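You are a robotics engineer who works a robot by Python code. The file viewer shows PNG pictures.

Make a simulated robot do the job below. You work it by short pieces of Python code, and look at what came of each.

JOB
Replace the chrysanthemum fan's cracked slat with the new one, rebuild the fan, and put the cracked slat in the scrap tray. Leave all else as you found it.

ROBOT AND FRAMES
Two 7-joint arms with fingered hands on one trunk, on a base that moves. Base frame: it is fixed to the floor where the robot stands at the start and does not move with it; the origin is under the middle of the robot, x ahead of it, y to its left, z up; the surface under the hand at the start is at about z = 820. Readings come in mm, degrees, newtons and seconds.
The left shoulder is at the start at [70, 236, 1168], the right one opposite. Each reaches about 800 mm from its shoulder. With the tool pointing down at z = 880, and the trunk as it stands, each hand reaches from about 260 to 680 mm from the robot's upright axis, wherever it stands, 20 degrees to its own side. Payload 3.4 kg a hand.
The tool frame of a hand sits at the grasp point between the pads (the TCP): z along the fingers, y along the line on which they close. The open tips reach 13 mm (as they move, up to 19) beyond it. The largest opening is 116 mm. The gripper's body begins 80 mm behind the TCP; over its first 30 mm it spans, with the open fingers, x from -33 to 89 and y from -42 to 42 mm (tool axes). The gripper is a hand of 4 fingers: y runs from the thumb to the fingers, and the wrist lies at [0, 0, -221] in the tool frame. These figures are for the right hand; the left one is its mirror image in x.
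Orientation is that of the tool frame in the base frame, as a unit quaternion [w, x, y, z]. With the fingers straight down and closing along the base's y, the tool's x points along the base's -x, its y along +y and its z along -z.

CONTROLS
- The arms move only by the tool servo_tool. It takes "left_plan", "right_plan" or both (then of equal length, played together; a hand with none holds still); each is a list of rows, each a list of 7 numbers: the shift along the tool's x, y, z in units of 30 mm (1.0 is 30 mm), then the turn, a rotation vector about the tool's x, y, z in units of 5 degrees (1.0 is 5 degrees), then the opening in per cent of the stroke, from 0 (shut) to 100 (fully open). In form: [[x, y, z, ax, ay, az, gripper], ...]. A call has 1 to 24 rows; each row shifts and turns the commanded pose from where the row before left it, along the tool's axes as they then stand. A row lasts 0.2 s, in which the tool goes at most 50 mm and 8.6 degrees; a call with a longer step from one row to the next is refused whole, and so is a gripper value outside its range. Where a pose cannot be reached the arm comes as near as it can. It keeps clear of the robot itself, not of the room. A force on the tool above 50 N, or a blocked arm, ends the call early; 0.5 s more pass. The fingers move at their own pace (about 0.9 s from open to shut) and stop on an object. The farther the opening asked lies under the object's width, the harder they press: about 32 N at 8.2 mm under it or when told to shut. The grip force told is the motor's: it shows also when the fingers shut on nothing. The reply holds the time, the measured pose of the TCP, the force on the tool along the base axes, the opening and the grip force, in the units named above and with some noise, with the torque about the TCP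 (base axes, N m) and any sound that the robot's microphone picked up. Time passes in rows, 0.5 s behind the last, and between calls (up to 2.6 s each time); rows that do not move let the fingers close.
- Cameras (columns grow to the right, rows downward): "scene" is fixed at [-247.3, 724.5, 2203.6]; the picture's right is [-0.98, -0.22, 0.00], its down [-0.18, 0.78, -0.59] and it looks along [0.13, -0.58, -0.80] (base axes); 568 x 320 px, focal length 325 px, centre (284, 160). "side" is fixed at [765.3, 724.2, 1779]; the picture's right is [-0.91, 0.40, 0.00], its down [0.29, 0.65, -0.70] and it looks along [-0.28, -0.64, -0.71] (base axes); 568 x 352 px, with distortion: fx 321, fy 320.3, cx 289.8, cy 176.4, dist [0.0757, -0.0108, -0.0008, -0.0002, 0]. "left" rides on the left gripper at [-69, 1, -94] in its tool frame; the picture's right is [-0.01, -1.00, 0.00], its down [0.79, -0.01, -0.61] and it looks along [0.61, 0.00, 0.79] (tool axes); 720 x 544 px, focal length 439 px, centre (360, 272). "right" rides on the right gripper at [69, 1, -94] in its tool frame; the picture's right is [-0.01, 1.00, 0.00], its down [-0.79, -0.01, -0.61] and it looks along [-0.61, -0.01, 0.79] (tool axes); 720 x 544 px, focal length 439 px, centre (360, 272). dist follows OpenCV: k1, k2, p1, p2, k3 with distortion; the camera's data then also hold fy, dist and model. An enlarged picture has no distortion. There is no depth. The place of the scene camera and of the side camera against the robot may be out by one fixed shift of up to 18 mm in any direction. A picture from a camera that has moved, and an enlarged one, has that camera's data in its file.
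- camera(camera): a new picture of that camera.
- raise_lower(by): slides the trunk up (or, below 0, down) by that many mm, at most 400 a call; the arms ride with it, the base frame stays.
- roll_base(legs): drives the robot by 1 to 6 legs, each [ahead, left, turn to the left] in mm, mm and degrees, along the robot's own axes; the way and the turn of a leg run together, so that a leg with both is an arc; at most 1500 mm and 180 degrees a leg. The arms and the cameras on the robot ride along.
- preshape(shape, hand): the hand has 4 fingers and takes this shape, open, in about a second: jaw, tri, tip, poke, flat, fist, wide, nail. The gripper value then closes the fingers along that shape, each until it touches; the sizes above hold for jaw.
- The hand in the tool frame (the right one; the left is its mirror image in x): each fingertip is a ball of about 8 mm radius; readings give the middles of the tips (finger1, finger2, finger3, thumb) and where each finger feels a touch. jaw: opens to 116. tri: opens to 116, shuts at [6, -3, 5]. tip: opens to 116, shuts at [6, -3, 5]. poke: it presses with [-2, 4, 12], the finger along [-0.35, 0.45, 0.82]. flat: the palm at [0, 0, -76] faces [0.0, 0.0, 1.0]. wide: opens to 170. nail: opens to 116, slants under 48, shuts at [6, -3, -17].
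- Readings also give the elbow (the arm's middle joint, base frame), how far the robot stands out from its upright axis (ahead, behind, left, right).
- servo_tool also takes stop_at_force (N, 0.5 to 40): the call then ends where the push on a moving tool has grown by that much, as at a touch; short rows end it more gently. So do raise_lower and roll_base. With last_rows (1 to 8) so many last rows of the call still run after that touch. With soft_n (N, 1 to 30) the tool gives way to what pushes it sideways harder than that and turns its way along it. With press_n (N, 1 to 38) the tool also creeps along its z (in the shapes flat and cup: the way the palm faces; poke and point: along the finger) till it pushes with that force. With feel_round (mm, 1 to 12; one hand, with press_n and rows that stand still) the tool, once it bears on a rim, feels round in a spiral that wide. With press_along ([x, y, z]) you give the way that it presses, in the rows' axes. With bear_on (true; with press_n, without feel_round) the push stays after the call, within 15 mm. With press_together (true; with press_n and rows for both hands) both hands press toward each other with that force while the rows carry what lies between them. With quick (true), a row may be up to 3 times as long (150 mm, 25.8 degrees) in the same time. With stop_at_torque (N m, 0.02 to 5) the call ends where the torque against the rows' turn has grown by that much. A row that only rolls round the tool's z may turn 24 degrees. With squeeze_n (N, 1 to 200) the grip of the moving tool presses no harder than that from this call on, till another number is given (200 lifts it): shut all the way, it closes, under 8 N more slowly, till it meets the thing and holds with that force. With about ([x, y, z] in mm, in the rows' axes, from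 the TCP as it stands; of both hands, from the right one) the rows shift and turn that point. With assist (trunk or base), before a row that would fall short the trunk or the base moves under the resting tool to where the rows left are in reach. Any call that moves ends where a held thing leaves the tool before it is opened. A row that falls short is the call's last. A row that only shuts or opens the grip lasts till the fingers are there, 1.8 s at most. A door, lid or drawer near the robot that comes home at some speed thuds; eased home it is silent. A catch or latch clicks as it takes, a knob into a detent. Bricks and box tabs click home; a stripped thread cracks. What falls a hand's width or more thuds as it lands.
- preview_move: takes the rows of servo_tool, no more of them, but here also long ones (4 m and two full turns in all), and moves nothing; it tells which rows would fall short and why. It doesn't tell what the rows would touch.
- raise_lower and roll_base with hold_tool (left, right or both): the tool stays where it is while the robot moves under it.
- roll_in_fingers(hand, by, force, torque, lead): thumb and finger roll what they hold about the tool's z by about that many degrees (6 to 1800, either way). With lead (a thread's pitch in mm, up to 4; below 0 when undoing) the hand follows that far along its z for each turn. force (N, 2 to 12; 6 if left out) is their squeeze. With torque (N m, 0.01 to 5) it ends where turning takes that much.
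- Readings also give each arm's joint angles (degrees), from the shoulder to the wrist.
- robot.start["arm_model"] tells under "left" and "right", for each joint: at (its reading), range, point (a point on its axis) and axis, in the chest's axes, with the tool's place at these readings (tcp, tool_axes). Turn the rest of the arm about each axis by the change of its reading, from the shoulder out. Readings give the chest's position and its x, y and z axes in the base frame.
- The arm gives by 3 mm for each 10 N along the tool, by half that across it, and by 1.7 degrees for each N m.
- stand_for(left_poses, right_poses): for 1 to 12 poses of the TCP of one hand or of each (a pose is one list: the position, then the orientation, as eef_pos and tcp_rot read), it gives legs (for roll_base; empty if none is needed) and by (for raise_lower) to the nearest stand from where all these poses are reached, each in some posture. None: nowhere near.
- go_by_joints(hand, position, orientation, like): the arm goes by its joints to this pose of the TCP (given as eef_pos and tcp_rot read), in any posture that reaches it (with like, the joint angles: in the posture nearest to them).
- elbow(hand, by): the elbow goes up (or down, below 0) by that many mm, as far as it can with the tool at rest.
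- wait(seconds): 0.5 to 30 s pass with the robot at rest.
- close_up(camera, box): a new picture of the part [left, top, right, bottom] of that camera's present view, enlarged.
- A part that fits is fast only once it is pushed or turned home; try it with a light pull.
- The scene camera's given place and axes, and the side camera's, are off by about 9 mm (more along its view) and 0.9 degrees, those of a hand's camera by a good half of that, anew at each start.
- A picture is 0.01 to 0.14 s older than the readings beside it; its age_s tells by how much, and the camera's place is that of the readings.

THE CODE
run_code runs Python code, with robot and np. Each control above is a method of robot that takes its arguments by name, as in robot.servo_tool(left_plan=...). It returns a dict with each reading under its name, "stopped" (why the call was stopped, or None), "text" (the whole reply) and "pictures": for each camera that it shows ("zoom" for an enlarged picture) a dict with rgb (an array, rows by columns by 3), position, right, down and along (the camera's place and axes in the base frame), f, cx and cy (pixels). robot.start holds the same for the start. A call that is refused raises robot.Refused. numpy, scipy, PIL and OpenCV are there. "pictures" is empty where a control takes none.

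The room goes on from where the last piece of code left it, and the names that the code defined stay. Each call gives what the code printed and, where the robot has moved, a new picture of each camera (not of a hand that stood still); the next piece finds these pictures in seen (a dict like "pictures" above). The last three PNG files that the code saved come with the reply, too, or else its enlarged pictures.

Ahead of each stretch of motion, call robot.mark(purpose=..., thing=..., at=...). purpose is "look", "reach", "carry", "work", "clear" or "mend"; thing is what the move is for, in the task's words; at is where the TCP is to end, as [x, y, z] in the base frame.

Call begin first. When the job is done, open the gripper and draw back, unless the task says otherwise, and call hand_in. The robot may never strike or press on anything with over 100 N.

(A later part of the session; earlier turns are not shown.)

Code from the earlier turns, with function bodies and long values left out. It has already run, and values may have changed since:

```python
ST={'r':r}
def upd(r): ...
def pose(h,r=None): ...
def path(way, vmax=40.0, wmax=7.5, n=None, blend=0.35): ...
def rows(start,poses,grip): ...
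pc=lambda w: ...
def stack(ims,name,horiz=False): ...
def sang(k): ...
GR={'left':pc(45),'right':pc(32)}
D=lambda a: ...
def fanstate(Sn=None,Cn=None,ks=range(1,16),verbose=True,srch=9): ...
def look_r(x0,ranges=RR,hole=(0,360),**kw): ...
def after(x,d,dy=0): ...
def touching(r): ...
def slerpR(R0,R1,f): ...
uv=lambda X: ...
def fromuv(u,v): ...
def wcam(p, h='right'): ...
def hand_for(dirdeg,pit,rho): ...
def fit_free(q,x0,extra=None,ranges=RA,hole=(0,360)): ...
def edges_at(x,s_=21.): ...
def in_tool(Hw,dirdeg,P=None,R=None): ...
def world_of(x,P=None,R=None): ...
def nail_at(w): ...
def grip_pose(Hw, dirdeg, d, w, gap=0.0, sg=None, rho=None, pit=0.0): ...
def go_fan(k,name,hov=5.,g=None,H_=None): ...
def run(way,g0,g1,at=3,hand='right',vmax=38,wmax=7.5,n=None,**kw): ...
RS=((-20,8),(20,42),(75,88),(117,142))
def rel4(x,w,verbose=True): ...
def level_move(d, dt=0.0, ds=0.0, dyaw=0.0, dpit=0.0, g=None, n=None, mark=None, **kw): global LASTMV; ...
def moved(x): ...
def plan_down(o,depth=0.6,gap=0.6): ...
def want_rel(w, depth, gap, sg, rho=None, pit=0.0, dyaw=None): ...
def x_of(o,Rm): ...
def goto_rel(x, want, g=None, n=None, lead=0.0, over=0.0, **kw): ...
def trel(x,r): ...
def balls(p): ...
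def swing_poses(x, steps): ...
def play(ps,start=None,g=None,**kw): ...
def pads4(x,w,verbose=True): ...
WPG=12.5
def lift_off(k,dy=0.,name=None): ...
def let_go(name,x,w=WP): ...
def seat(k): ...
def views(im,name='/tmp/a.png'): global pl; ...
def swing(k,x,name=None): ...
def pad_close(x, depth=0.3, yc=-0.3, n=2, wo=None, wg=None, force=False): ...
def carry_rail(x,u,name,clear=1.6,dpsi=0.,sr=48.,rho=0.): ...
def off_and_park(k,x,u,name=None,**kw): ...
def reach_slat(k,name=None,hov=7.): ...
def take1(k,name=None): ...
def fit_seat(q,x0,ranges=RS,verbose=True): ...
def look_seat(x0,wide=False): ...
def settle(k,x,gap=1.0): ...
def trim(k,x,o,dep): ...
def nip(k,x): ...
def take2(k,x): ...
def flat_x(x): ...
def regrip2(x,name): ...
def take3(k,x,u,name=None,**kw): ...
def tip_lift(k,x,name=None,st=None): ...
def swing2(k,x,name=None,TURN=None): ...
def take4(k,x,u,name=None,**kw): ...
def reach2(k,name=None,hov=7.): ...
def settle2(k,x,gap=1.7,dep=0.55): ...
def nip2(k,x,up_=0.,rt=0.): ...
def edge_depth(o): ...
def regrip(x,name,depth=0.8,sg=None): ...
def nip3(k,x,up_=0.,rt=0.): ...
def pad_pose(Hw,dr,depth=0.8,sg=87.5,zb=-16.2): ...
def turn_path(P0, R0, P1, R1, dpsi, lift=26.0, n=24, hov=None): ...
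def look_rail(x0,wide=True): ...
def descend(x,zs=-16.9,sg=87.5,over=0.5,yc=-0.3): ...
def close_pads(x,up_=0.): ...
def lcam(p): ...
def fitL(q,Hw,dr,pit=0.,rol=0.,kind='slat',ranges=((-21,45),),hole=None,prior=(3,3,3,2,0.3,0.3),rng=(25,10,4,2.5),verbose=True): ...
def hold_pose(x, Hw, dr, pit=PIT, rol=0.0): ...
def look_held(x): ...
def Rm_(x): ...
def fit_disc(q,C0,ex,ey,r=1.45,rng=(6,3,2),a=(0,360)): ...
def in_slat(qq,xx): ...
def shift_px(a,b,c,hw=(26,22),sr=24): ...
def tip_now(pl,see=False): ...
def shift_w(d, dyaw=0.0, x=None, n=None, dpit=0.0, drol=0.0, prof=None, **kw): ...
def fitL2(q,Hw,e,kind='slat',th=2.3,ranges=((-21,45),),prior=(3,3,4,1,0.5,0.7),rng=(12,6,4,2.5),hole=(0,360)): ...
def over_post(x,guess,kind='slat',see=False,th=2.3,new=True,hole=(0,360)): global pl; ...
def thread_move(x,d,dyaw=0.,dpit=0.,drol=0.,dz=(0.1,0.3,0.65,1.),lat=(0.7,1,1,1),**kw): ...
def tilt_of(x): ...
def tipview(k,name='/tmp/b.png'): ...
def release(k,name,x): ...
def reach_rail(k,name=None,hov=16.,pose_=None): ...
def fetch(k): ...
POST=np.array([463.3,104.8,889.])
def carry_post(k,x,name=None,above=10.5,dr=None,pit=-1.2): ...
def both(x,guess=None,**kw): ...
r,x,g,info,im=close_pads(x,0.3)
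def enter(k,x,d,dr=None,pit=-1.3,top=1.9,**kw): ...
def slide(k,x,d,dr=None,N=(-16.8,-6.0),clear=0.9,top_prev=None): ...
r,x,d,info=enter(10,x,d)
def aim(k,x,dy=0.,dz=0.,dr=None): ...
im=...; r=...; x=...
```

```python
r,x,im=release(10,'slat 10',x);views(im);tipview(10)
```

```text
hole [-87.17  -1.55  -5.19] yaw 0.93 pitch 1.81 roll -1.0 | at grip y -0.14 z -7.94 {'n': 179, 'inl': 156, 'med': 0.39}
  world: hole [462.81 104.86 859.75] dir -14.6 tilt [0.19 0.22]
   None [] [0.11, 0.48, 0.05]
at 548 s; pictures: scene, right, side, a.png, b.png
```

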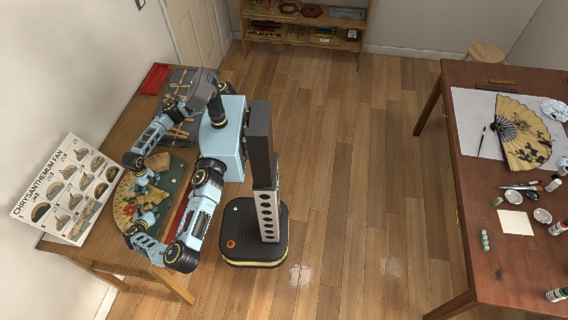

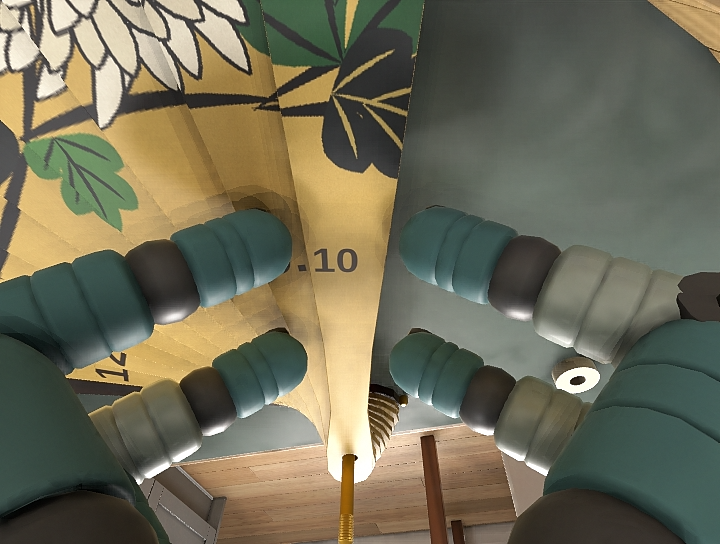

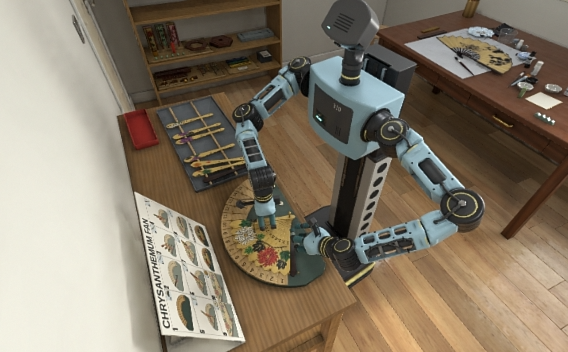

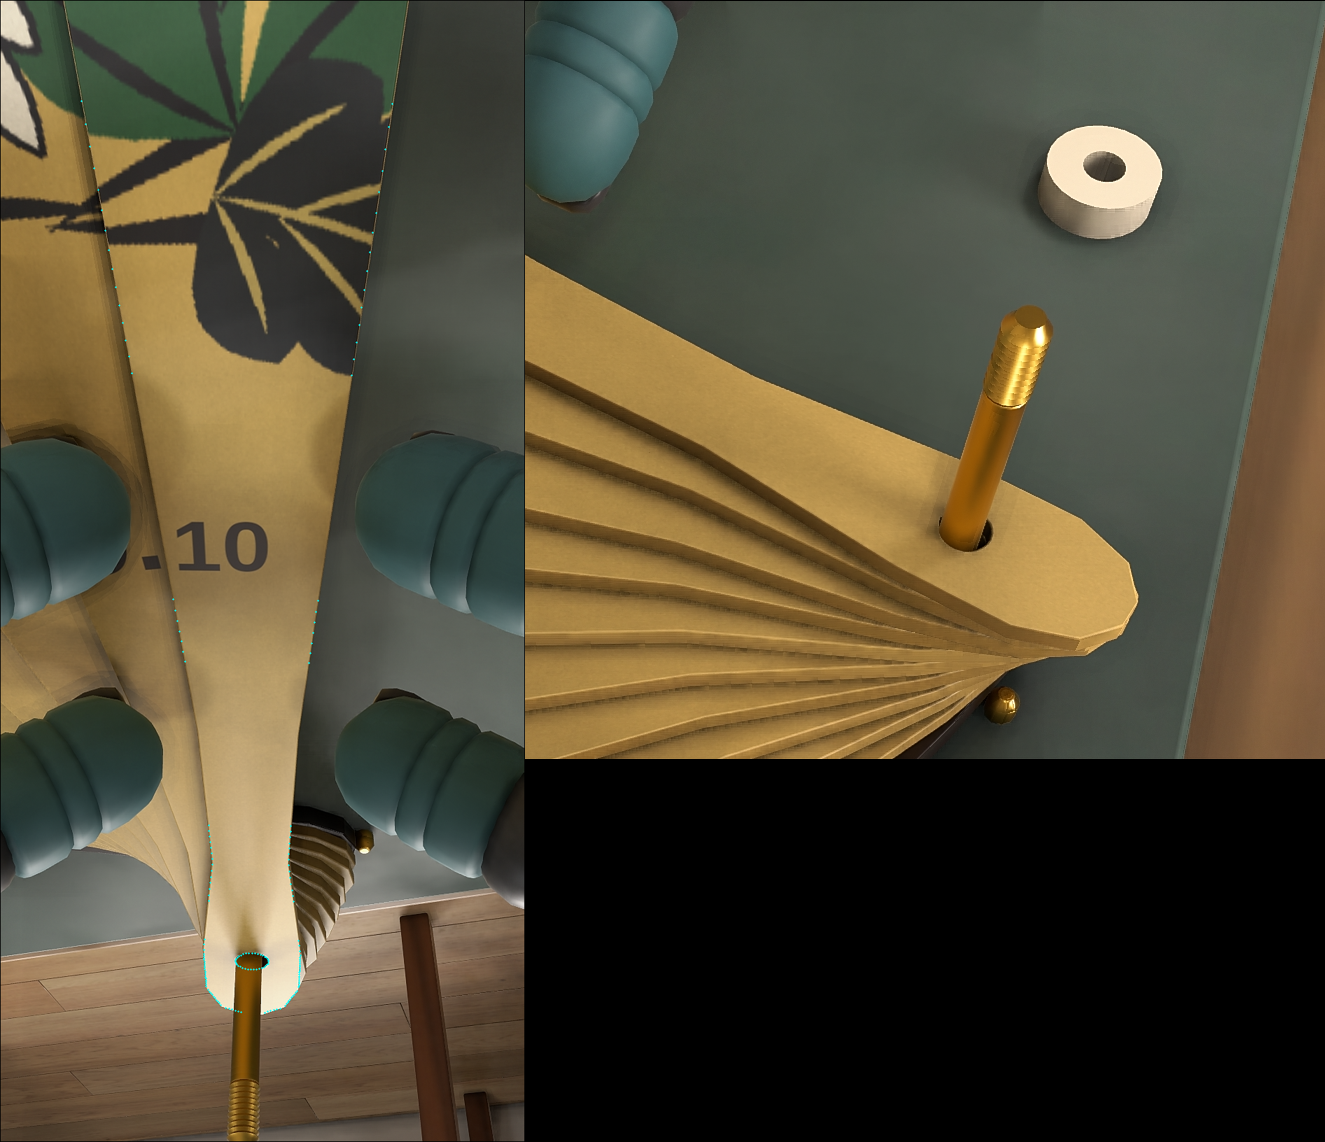

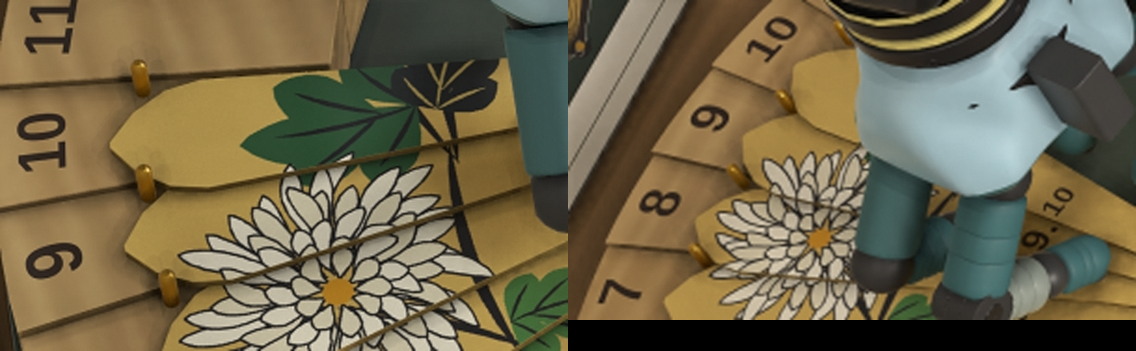

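```python
def get_slat(k):
    r,x,o,info=fetch(k)
    assert info['inl']>0.85*info['n'] and o[:,[1,3]].min()>0.1 and o[:,[1,3]].max()<2.6 and o[1,[0,2]].min()>-0.3
    fz=r['right_wrist_force'][2]
    r,x,g,info,im=close_pads(x,0.3 if touching(r) else 0.);views(im)
    assert len(touching(r))==4 and g[2]<-17.2
    r=carry_post(k,x,dr=sang(k)+0.5)
    return (r,)+both(x)
r,x,d,info,inf2=get_slat(11)
st,Sn,Cn=fanstate(ks=(7,8,9,10))
```

```text
19
  hole [-85.55   0.    -3.09] yaw -0.04 pitch 0.07 roll -0.7 | at grip y -0.06 z -3.19 {'n': 182, 'inl': 176, 'med': 0.32}
  world: hole [ 548.72 -561.05  833.28] dir 5.4 tilt [0.08 0.51]
  move: down 13.81 side [ 1.95  0.28 -0.01] turn [-0.74  0.07 -0.04]
  hole [-87.78   0.64 -16.45] yaw -0.10 pitch 0.10 roll -0.2 | at grip y 0.50 z -16.60 {'n': 182, 'inl': 178, 'med': 0.3}
  world: hole [ 548.05 -560.34  834.17] dir 5.4 tilt [0.08 0.44]
  inner: left gap 5.72 depth 0.29 | right gap 3.57 depth 0.44   outer: left gap 2.81 depth 0.35 | right gap 0.78 depth 0.50
   None [3] [-0.4, -1.1, 2.1] [635.4, -551.7, 817.7]
  hole [-87.21  -0.46 -19.27] yaw 0.23 pitch -0.51 roll -0.4 | at grip y -0.11 z -18.50 {'n': 182, 'inl': 178, 'med': 0.28}
  touches in slat frame [[105.7, 9.1, 1.6], [69.8, 7.5, 0.7], [68.9, -8.9, 0.8], [106.1, -10.4, 0.6]]
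  w 17.6 g 6.4 F [0.34, 0.22, 0.38] [0, 1, 2, 3] [[18.9, 15.8, -17.4], [-18.6, 13.8, -19.0], [-19.0, -13.2, -19.0], [19.6, -16.3, -18.1]]
19 [543.1   70.23 879.17]
  hole [-88.47  -0.1  -15.85] yaw -0.22 pitch 0.80 roll -1.6 | at grip y -0.44 z -17.08 {'n': 182, 'inl': 164, 'med': 0.34}
  world: hole [463.47 104.28 896.85] dir -22.7 tilt [0.21 0.97]
  L: hole [467.14  97.28 897.51] dir -22.36 pitch 0.29 roll -0.92 {'n': 149, 'inl': 141, 'med': 0.31}
  tip shift px [ 0.3 -0.5] match 0.98 | tip minus hole [ 0.58  0.99 -9.28]
  by the arm: tip minus hole [-0.17  0.52 -7.85] [0, 1, 2, 3] [-0.2, 0.2, 0.1]
7 s86:(-1.0,0.1,0.2) s168:(-1.0,0.7,0.1) s178:(-1.0,0.8,0.2) s188:(-0.9,0.8,0.1)
8 s86:(-0.9,0.8,0.2) s168:(-0.9,1.6,0.1) s178:(-1.0,1.7,0.0) s187:(-0.9,1.8,0.1)
9 s86:(-1.2,-0.5,0.1)
10
at 560 s; pictures: scene, right, side, a.png
```

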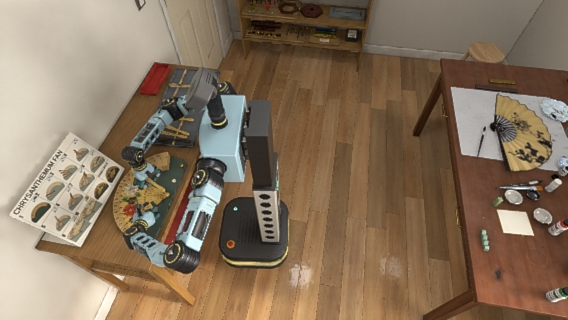

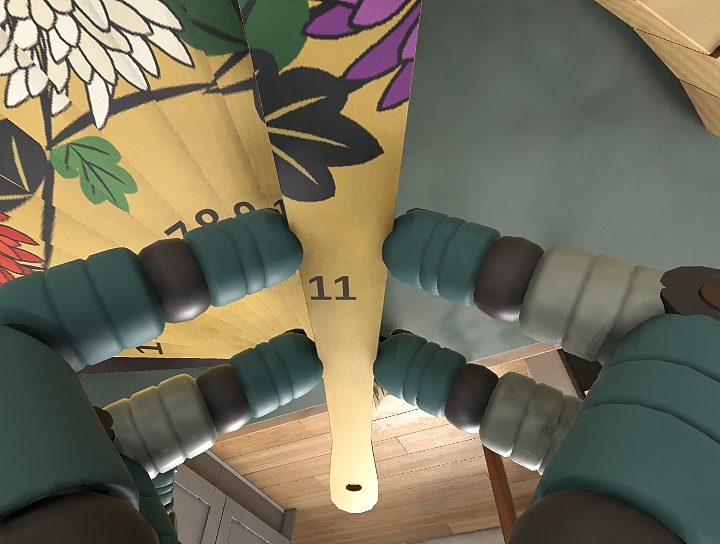

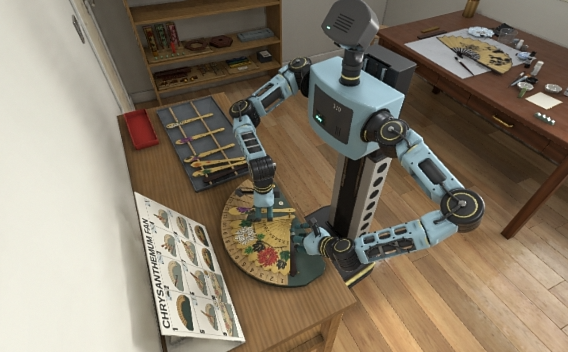

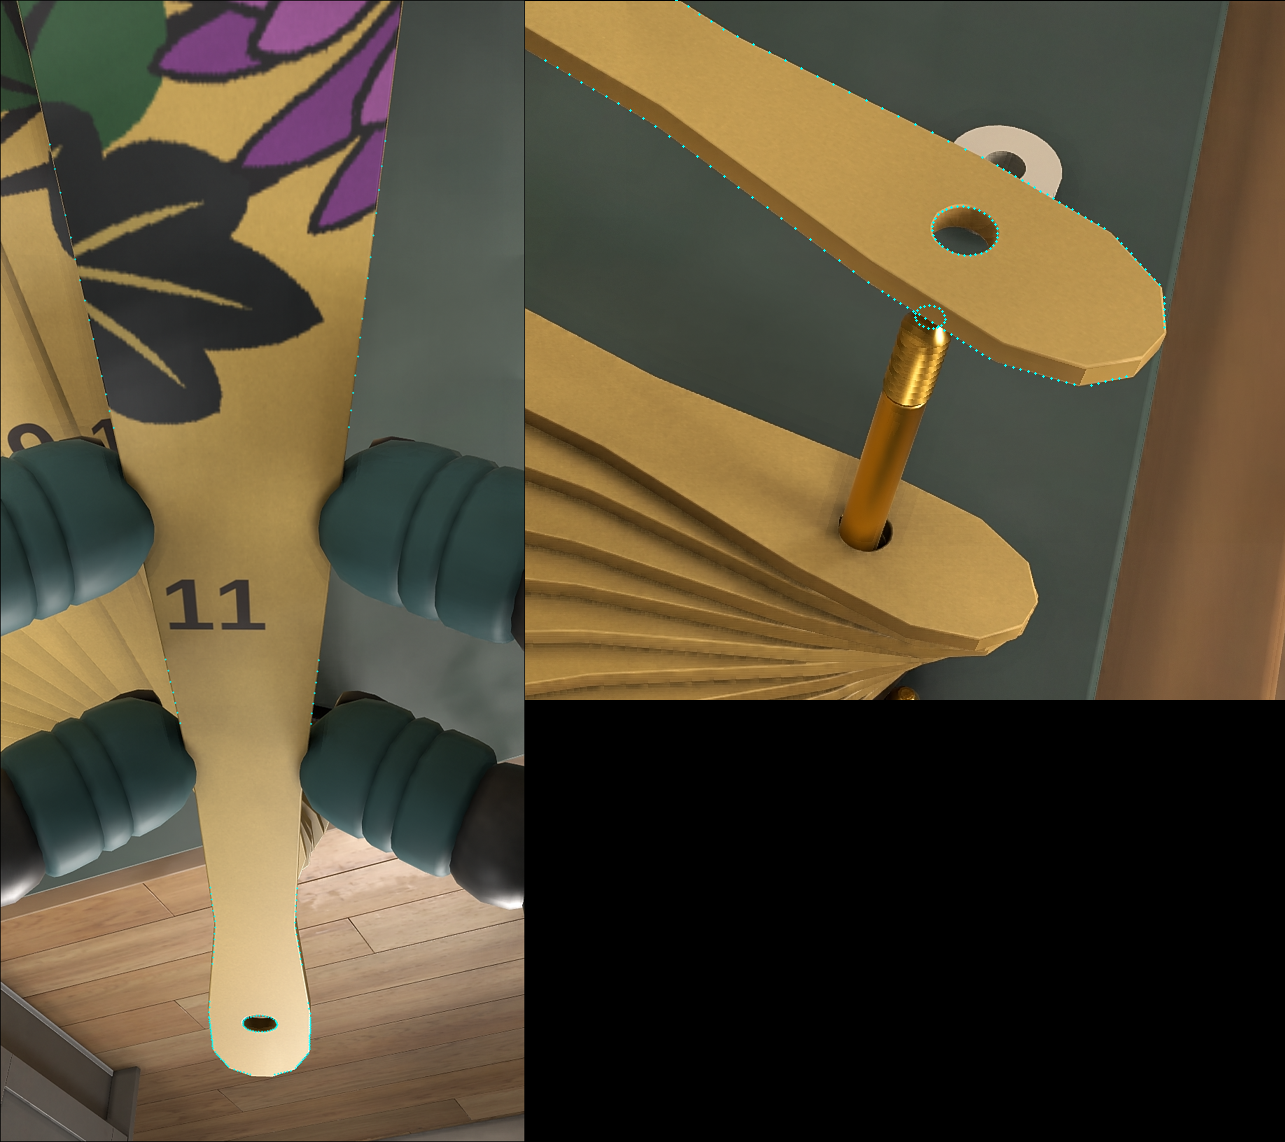

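```python
def put_slat(k,x,d,name=None,off=0.42):
    name=name or 'slat %d'%k;dr=sang(k)+off
    r,x,d,info=enter(k,x,d,dr)
    assert info['inl']>0.85*info['n'] and np.hypot(d[0],d[1]+0.2)<1.4 and -4.0<d[2]<0.5,'not over the tip'
    r,x,inf2=slide(k,x,d,dr)
    assert r['stopped'] is None and inf2['inl']>0.8*inf2['n'] and world_of(x)[0][2]<POST[2]-3
    for i in range(2):
        e=tilt_of(x)[0]-dr
        if abs(e)<0.33: break
        r,x=aim(k,x,0.,0.,dr=dr+0.25*e)
    assert abs(tilt_of(x)[0]-dr)<0.4
    r,x,im=release(k,name,x);views(im);tipview(k);return r,x
r,x=put_slat(11,x,d)
```

```text
hole [-88.04  -0.57 -16.47] yaw 0.29 pitch 0.44 roll -0.4 | at grip y -0.12 z -17.15 {'n': 182, 'inl': 166, 'med': 0.35}
  world: hole [464.34 104.9  890.12] dir -24.3 tilt [-1.68 -0.16]
  L: hole [468.13  97.78 891.42] dir -23.89 pitch -1.61 roll 0.09 {'n': 154, 'inl': 147, 'med': 0.27}
  tip shift px [ 0.8 -0.1] match 0.66 | tip minus hole [-0.47  0.53 -3.19]
  by the arm: tip minus hole [-1.04 -0.1  -1.12] [0, 1, 2, 3] [-0.1, -0.5, 0.2]
  slide down 17.7
  hole [-88.06  -0.55 -17.08] yaw 0.32 pitch 0.13 roll -0.2 | at grip y -0.07 z -17.27 {'n': 179, 'inl': 161, 'med': 0.31}
  world: hole [461.87 106.26 873.09] dir -23.3 tilt [-2.17 -0.14]
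   None [0.1, 0.2, -0.2] [0, 1, 2, 3]
  hole [-86.37  -0.58  -5.15] yaw 0.44 pitch 2.35 roll -0.7 | at grip y 0.09 z -8.69 {'n': 181, 'inl': 165, 'med': 0.39}
  world: hole [462.91 105.98 860.94] dir -23.4 tilt [0.16 0.37]
   None [] [-0.11, 0.25, 0.3]
at 564 s; pictures: scene, right, side, a.png, b.png
```

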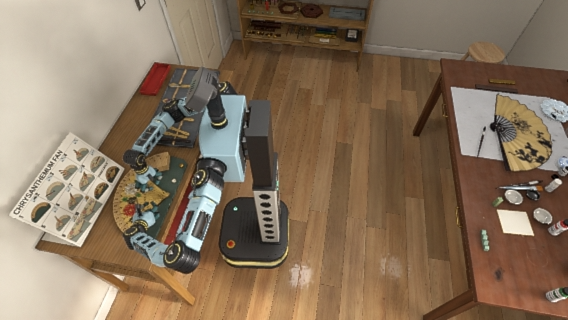

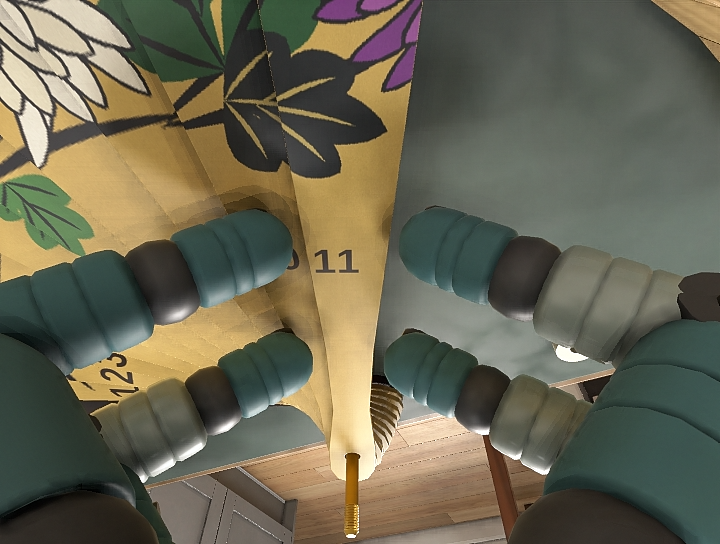

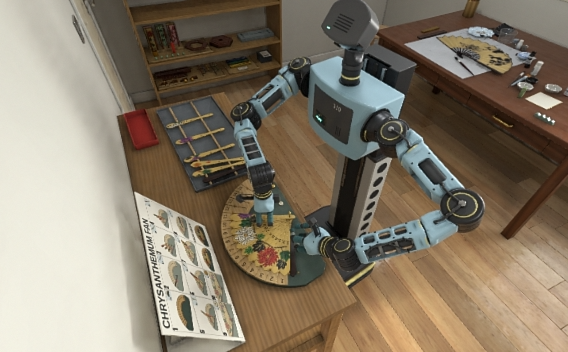

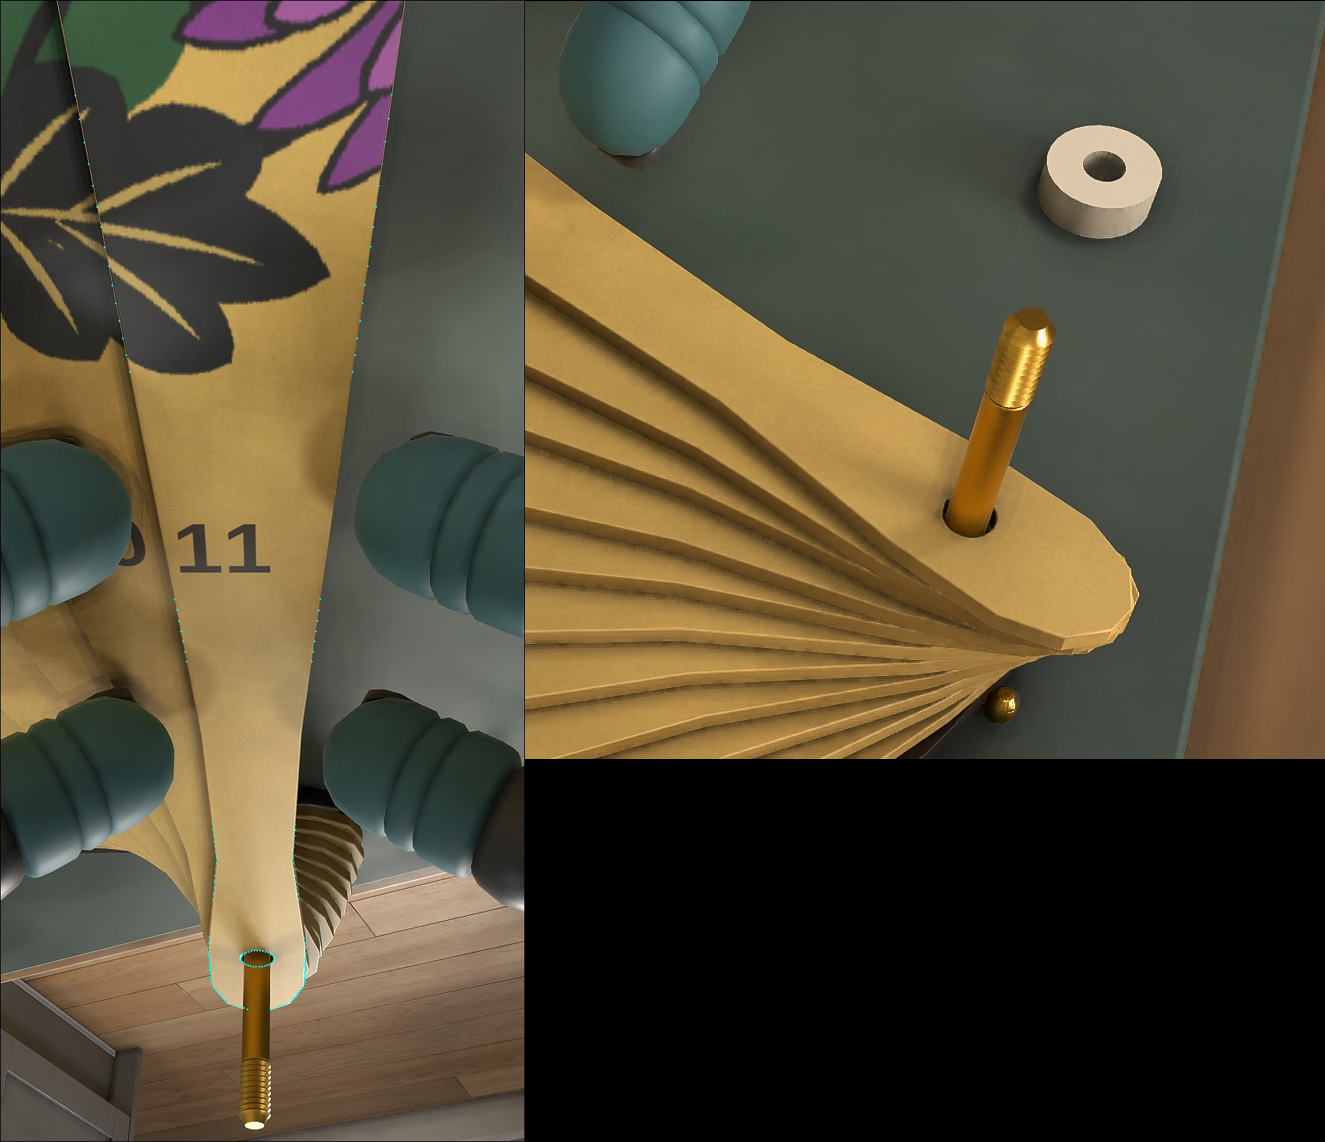

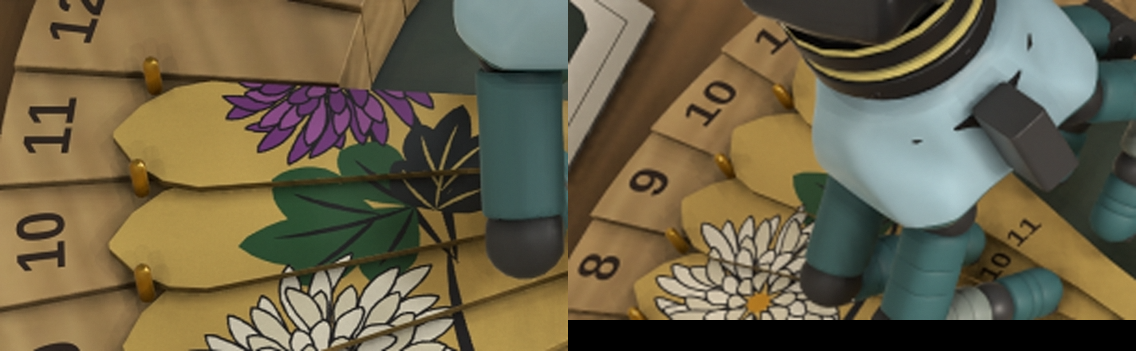

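```python
r,x,d,info,inf2=get_slat(12)
assert info['inl']>0.85*info['n'] and inf2['inl']>0.8*inf2['n'] and d[2]<-4.5
r,x=put_slat(12,x,d)
```

```text
18
  hole [-86.52   0.23  -1.45] yaw -0.23 pitch 0.09 roll -0.5 | at grip y -0.12 z -1.59 {'n': 182, 'inl': 175, 'med': 0.26}
  world: hole [ 543.96 -516.17  833.67] dir 4.7 tilt [0.21 0.41]
  move: down 15.41 side [ 0.98  0.19 -0.  ] turn [-0.52  0.09 -0.23]
  hole [-88.18  -1.86 -16.97] yaw 0.28 pitch 0.02 roll -0.1 | at grip y -1.44 z -17.00 {'n': 182, 'inl': 178, 'med': 0.29}
  world: hole [ 543.33 -516.17  832.7 ] dir 4.4 tilt [0.12 0.42]
  inner: left gap 3.65 depth 0.76 | right gap 5.58 depth 0.82   outer: left gap 0.98 depth 0.78 | right gap 2.55 depth 0.83
   None [3] [0.5, 0.5, 0.7] [631.4, -510.9, 815.9]
  hole [-87.5    0.18 -18.55] yaw -0.03 pitch -0.36 roll -0.2 | at grip y 0.13 z -18.00 {'n': 182, 'inl': 176, 'med': 0.28}
  touches in slat frame [[106.7, 9.7, 1.0], [69.2, 7.5, 0.3], [69.0, -8.6, 0.2], [106.3, -11.3, 0.7]]
  w 16.9 g 5.7 F [0.12, 0.66, 0.55] [0, 1, 2, 3] [[19.1, 15.3, -17.4], [-18.8, 14.2, -18.7], [-19.7, -14.0, -19.6], [19.0, -16.3, -17.9]]
18 [537.43  58.85 879.67]
  hole [-87.91   1.24 -17.54] yaw -0.75 pitch -0.23 roll 0.5 | at grip y 0.09 z -17.18 {'n': 182, 'inl': 167, 'med': 0.31}
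  world: hole [464.32 105.88 899.29] dir -31.2 tilt [-0.98 -0.7 ]
  L: hole [466.96  97.71 899.01] dir -30.77 pitch -0.86 roll 0.76 {'n': 146, 'inl': 140, 'med': 0.29}
  tip shift px [2.7 1.6] match 0.97 | tip minus hole [  0.48   0.74 -10.78]
  by the arm: tip minus hole [ -1.02  -1.08 -10.29] [0, 1, 2, 3] [0.2, 0.5, 0.7]
  hole [-87.52   1.26 -17.66] yaw -0.77 pitch -0.20 roll 0.5 | at grip y 0.09 z -17.35 {'n': 182, 'inl': 174, 'med': 0.32}
  world: hole [464.72 104.28 889.17] dir -32.0 tilt [-0.93 -0.51]
  L: hole [467.72  98.89 889.33] dir -31.66 pitch -0.83 roll 0.58 {'n': 154, 'inl': 148, 'med': 0.29}
  tip shift px [0.2 2.1] match 0.67 | tip minus hole [-0.06 -0.29 -1.1 ]
  by the arm: tip minus hole [-1.42  0.52 -0.17] [0, 1, 2, 3] [0.1, 0.2, 0.5]
  slide down 14.5
  hole [-87.68   1.12 -17.84] yaw -0.68 pitch -0.43 roll -0.1 | at grip y 0.07 z -17.18 {'n': 182, 'inl': 173, 'med': 0.3}
  world: hole [464.06 107.49 876.25] dir -32.1 tilt [-1.16  0.04]
   None [-0.2, -0.6, -0.1] [0, 1, 2, 3]
  hole [-87.35   1.08  -5.66] yaw -0.70 pitch 1.07 roll -0.3 | at grip y 0.01 z -7.30 {'n': 182, 'inl': 169, 'med': 0.35}
  world: hole [464.34 106.33 864.67] dir -32.1 tilt [0.35 0.29]
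   None [] [0.19, -0.05, -0.35]
at 580 s; pictures: scene, right, side, a.png, b.png
```

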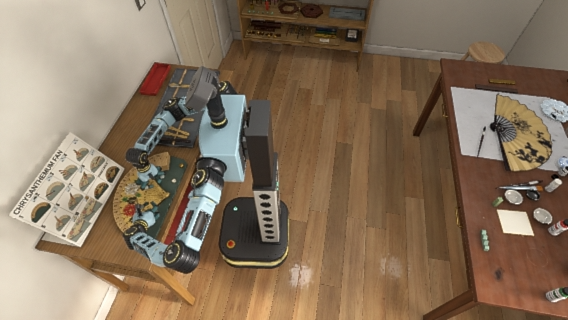

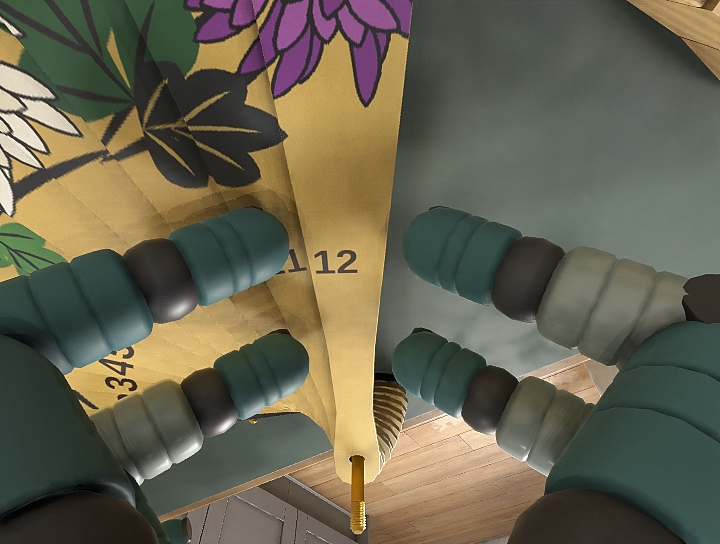

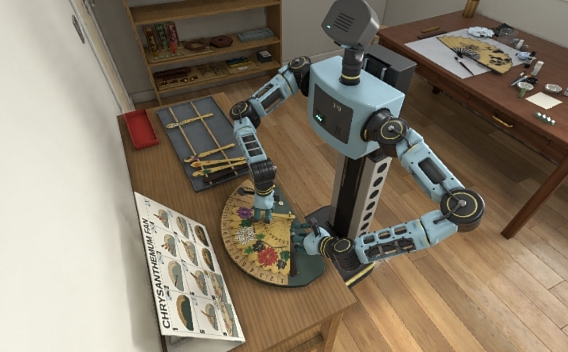

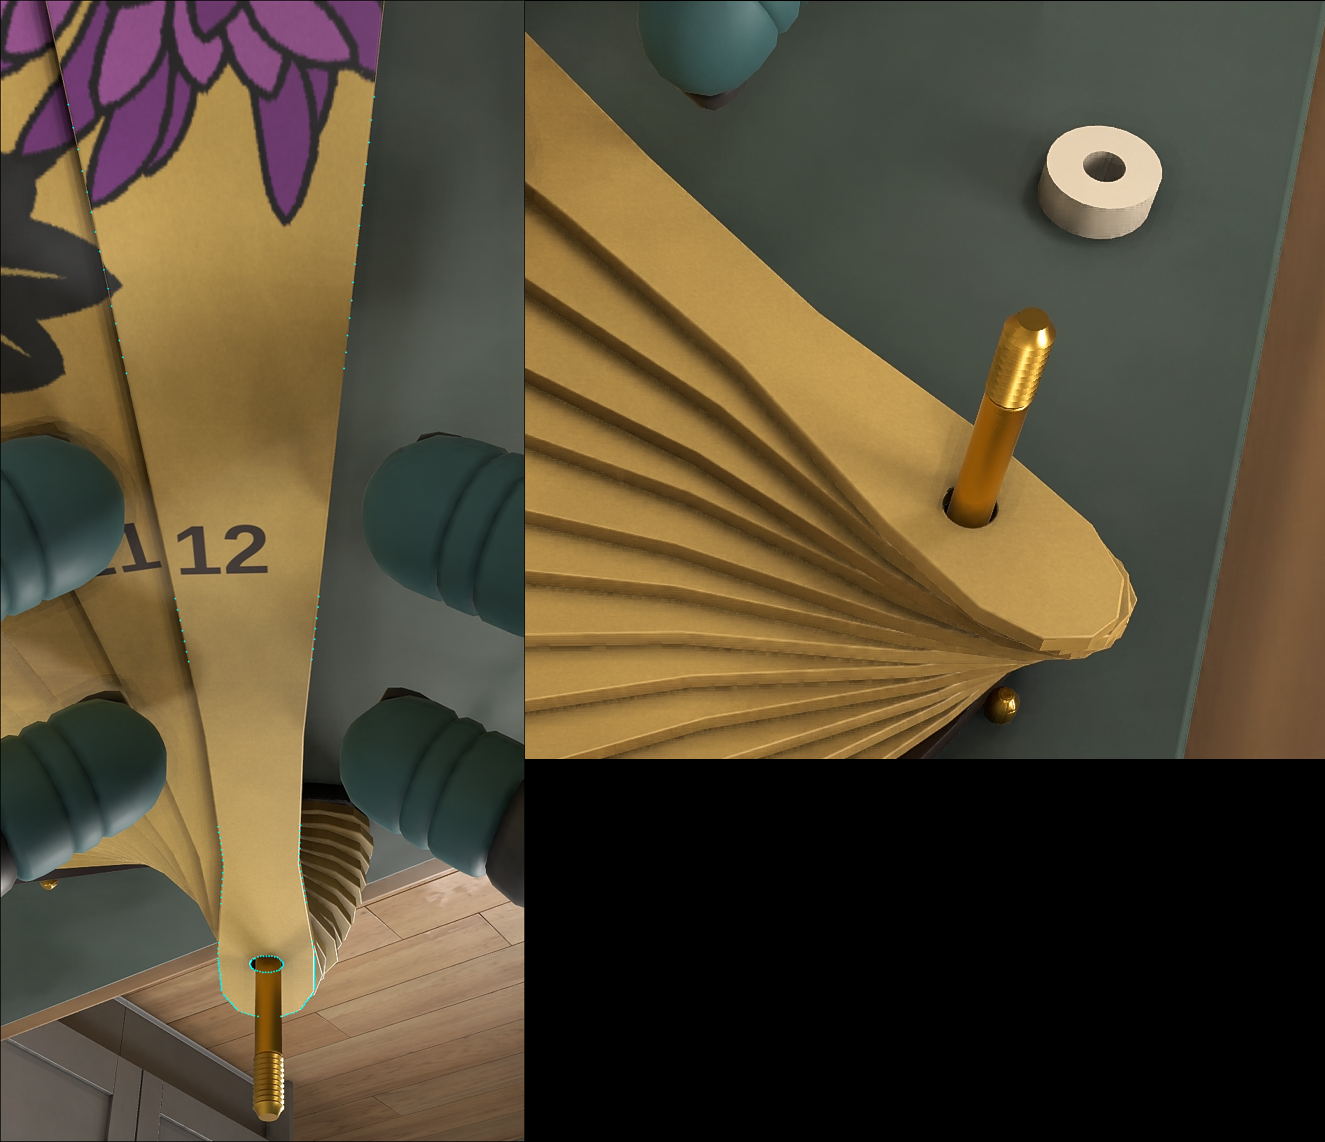

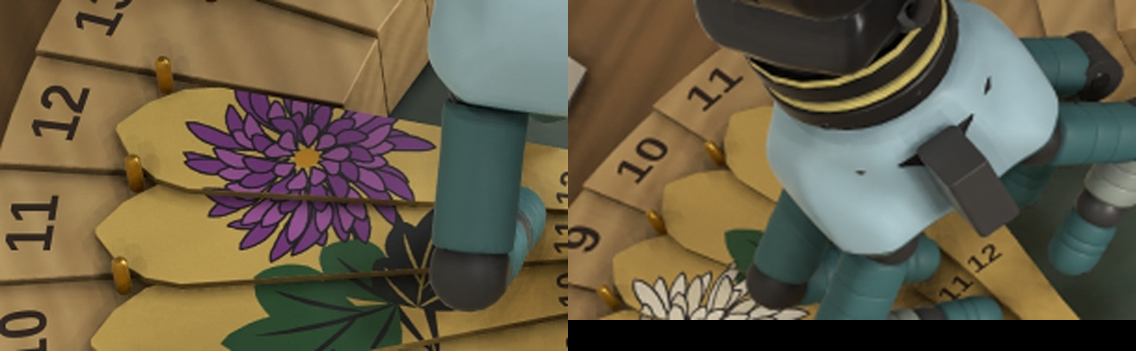

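```python
r,x,d,info,inf2=get_slat(13)
assert info['inl']>0.85*info['n'] and inf2['inl']>0.8*inf2['n'] and d[2]<-4.5
r,x=put_slat(13,x,d)
```

```text
14
  hole [-86.52  -0.71  -3.14] yaw -0.42 pitch -0.11 roll -0.6 | at grip y -1.34 z -2.98 {'n': 182, 'inl': 175, 'med': 0.28}
  world: hole [ 534.49 -386.89  833.21] dir 5.1 tilt [0.25 0.35]
  move: down 14.01 side [ 0.97 -1.02  0.01] turn [-0.57 -0.1  -0.42]
  hole [-87.7    0.68 -15.78] yaw 0.19 pitch 0.30 roll -0.1 | at grip y 0.98 z -16.23 {'n': 182, 'inl': 178, 'med': 0.28}
  world: hole [ 534.49 -385.91  833.06] dir 5.1 tilt [0.05 0.55]
  inner: left gap 6.12 depth -0.10 | right gap 3.18 depth -0.03   outer: left gap 3.39 depth 0.09 | right gap 0.20 depth 0.16
   None [] [-0.3, 0.1, 0.5] [621.7, -377.3, 816.9]
Traceback (most recent call last):
  File "code239", line 1, in <module>
    r,x,d,info,inf2=get_slat(13)
                    ~~~~~~~~^^^^
  File "code236", line 3, in get_slat
    assert info['inl']>0.85*info['n'] and o[:,[1,3]].min()>0.1 and o[:,[1,3]].max()<2.6 and o[1,[0,2]].min()>-0.3
           ^^^^^^^^^^^^^^^^^^^^^^^^^^^^^^^^^^^^^^^^^^^^^^^^^^^^^^^^^^^^^^^^^^^^^^^^^^^^^^^^^^^^^^^^^^^^^^^^^^^^^^
AssertionError
at 586 s; pictures: scene, right, side, a.png
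```

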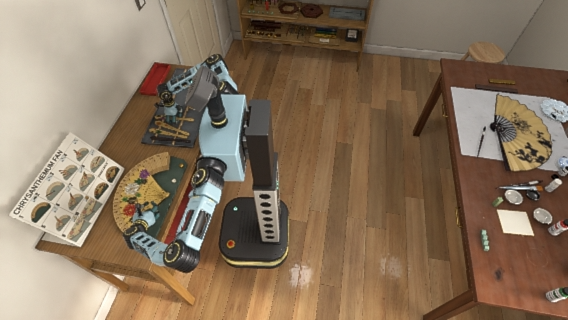

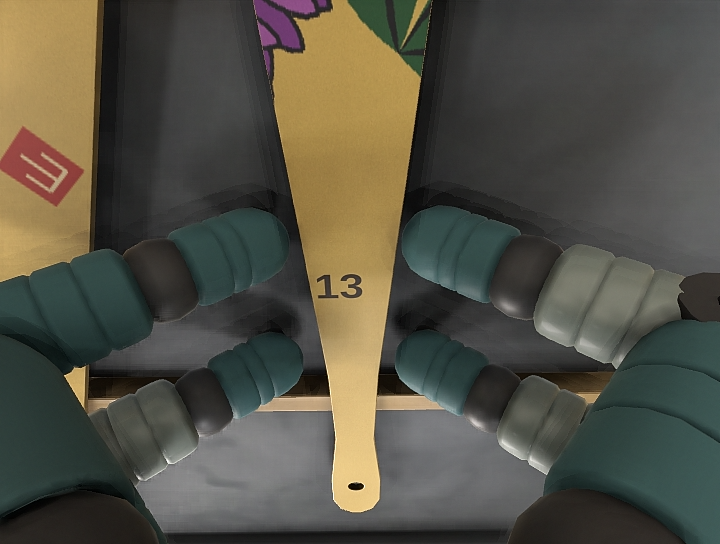

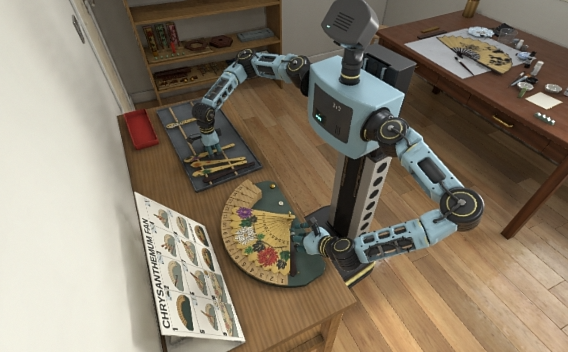

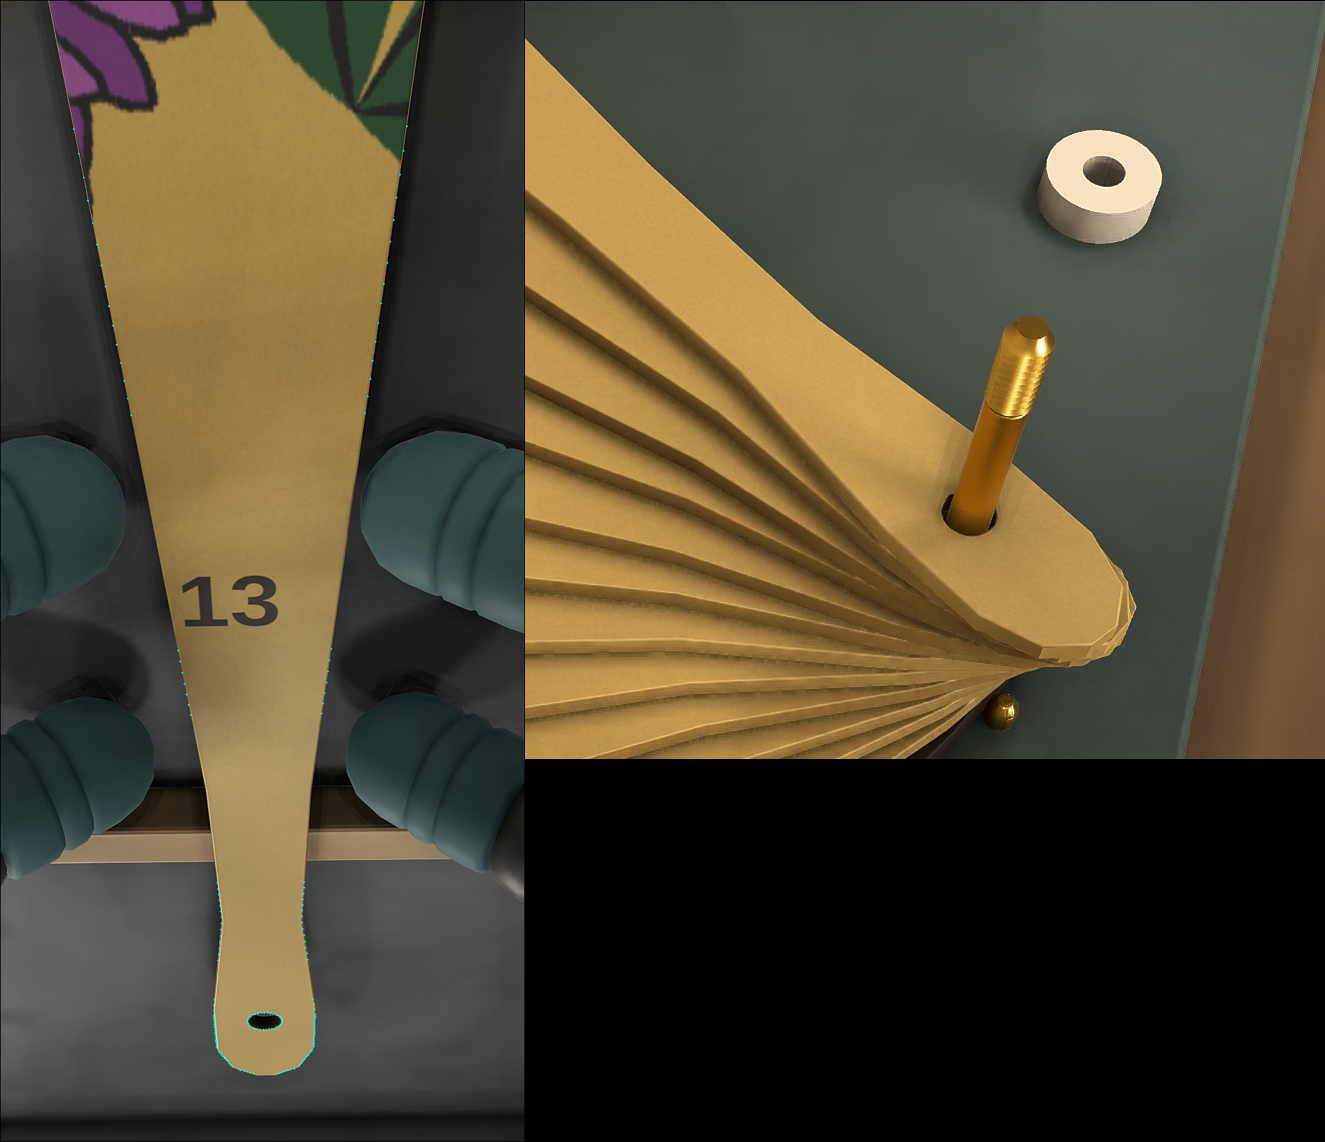

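```python
p,x,info,im=look_rail(np.array([-87.7,0.68,-15.78,0.19,0.3,-0.1]),wide=False)
def close_pads2(x,dn=0.,dy=0.):
    r=upd(robot.servo_tool(right_plan=[[0,dy/30,dn/30,0,0,0,GR['right']]]+[[0]*6+[pc(WPG)]]*3,squeeze_n=6));GR['right']=pc(WPG)
    p,x,g,info,im=look_r(np.r_[x[0],-0.2,x[2]-1.-dn,0,x[4]-0.4,x[5]],ranges=RS,hole=(0,360),zs=(0,1.,-1.),prior=(3,3,2,2,2.0,4.0));trel(x,r)
    print('  w',r['right_grip_width'],'g',r['right_grasp_force'],'F',r.get('right_mean force'),touching(r),r['right_fingertips'])
    return r,x,g,info,im
r,x,g,info,im=close_pads2(x,0.85,0.9);views(im)
assert len(touching(r))==4 and g[2]<-17.2
r=carry_post(13,x,dr=sang(13)+0.3);x,d,info,inf2=both(x)
assert info['inl']>0.85*info['n'] and inf2['inl']>0.8*inf2['n'] and d[2]<-4.5
r,x=put_slat(13,x,d)
```

```text
hole [-87.7    0.68 -15.78] yaw 0.19 pitch 0.30 roll -0.1 | at grip y 0.98 z -16.23 {'n': 182, 'inl': 178, 'med': 0.28}
  world: hole [ 534.49 -385.91  833.06] dir 5.1 tilt [0.05 0.55]
  hole [-87.12  -1.29 -18.18] yaw 0.83 pitch -0.11 roll -0.1 | at grip y -0.04 z -18.00 {'n': 182, 'inl': 177, 'med': 0.32}
  touches in slat frame [[105.8, 8.7, 0.9], [69.6, 6.9, -0.2], [69.0, -8.5, 0.2], [106.0, -11.0, 0.6]]
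  w 16.3 g 5.5 F [0.13, -0.01, -0.27] [0, 1, 2, 3] [[18.8, 16.2, -18.3], [-18.9, 14.6, -18.7], [-18.7, -14.0, -18.6], [19.0, -16.4, -18.1]]
15 [529.15  48.3  879.67]
  hole [-86.84  -0.9  -19.55] yaw 0.64 pitch -1.37 roll 0.0 | at grip y 0.07 z -17.47 {'n': 182, 'inl': 167, 'med': 0.28}
  world: hole [461.89 104.08 900.52] dir -40.3 tilt [-2.15 -0.47]
  L: hole [464.24  95.73 900.25] dir -39.82 pitch -1.89 roll 0.64 {'n': 139, 'inl': 135, 'med': 0.26}
  tip shift px [2.5 1.7] match 0.96 | tip minus hole [  3.22   2.74 -12.02]
  by the arm: tip minus hole [  1.41   0.72 -11.52] [0, 1, 2, 3] [-0.5, -0.6, -0.6]
  hole [-86.7   -0.67 -18.33] yaw 0.60 pitch -0.62 roll 0.7 | at grip y 0.23 z -17.40 {'n': 182, 'inl': 172, 'med': 0.33}
  world: hole [465.62 105.61 889.55] dir -40.5 tilt [-0.63 -1.02]
  L: hole [466.7   98.16 889.74] dir -40.02 pitch -0.49 roll 1.14 {'n': 154, 'inl': 150, 'med': 0.28}
  tip shift px [ 2.2 -7.6] match 0.62 | tip minus hole [ 1.05 -0.84 -1.51]
  by the arm: tip minus hole [-2.32 -0.81 -0.55] [0, 1, 2, 3] [0.6, 0.2, -0.4]
  slide down 13.3
  hole [-86.77  -0.52 -17.2 ] yaw 0.54 pitch 0.29 roll 1.5 | at grip y 0.30 z -17.64 {'n': 182, 'inl': 174, 'med': 0.25}
  world: hole [466.08 104.45 876.31] dir -40.4 tilt [ 0.28 -1.88]
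   None [-0.4, -0.3, -0.1] [0, 1, 2, 3]
  hole [-87.5   -0.56  -9.77] yaw 0.62 pitch 0.05 roll -0.2 | at grip y 0.39 z -9.85 {'n': 182, 'inl': 170, 'med': 0.3}
  world: hole [465.67 104.98 868.69] dir -40.5 tilt [ 0.04 -0.2 ]
   None [3] [-0.24, -0.1, 0.38]
at 595 s; pictures: scene, right, side, a.png, b.png
```

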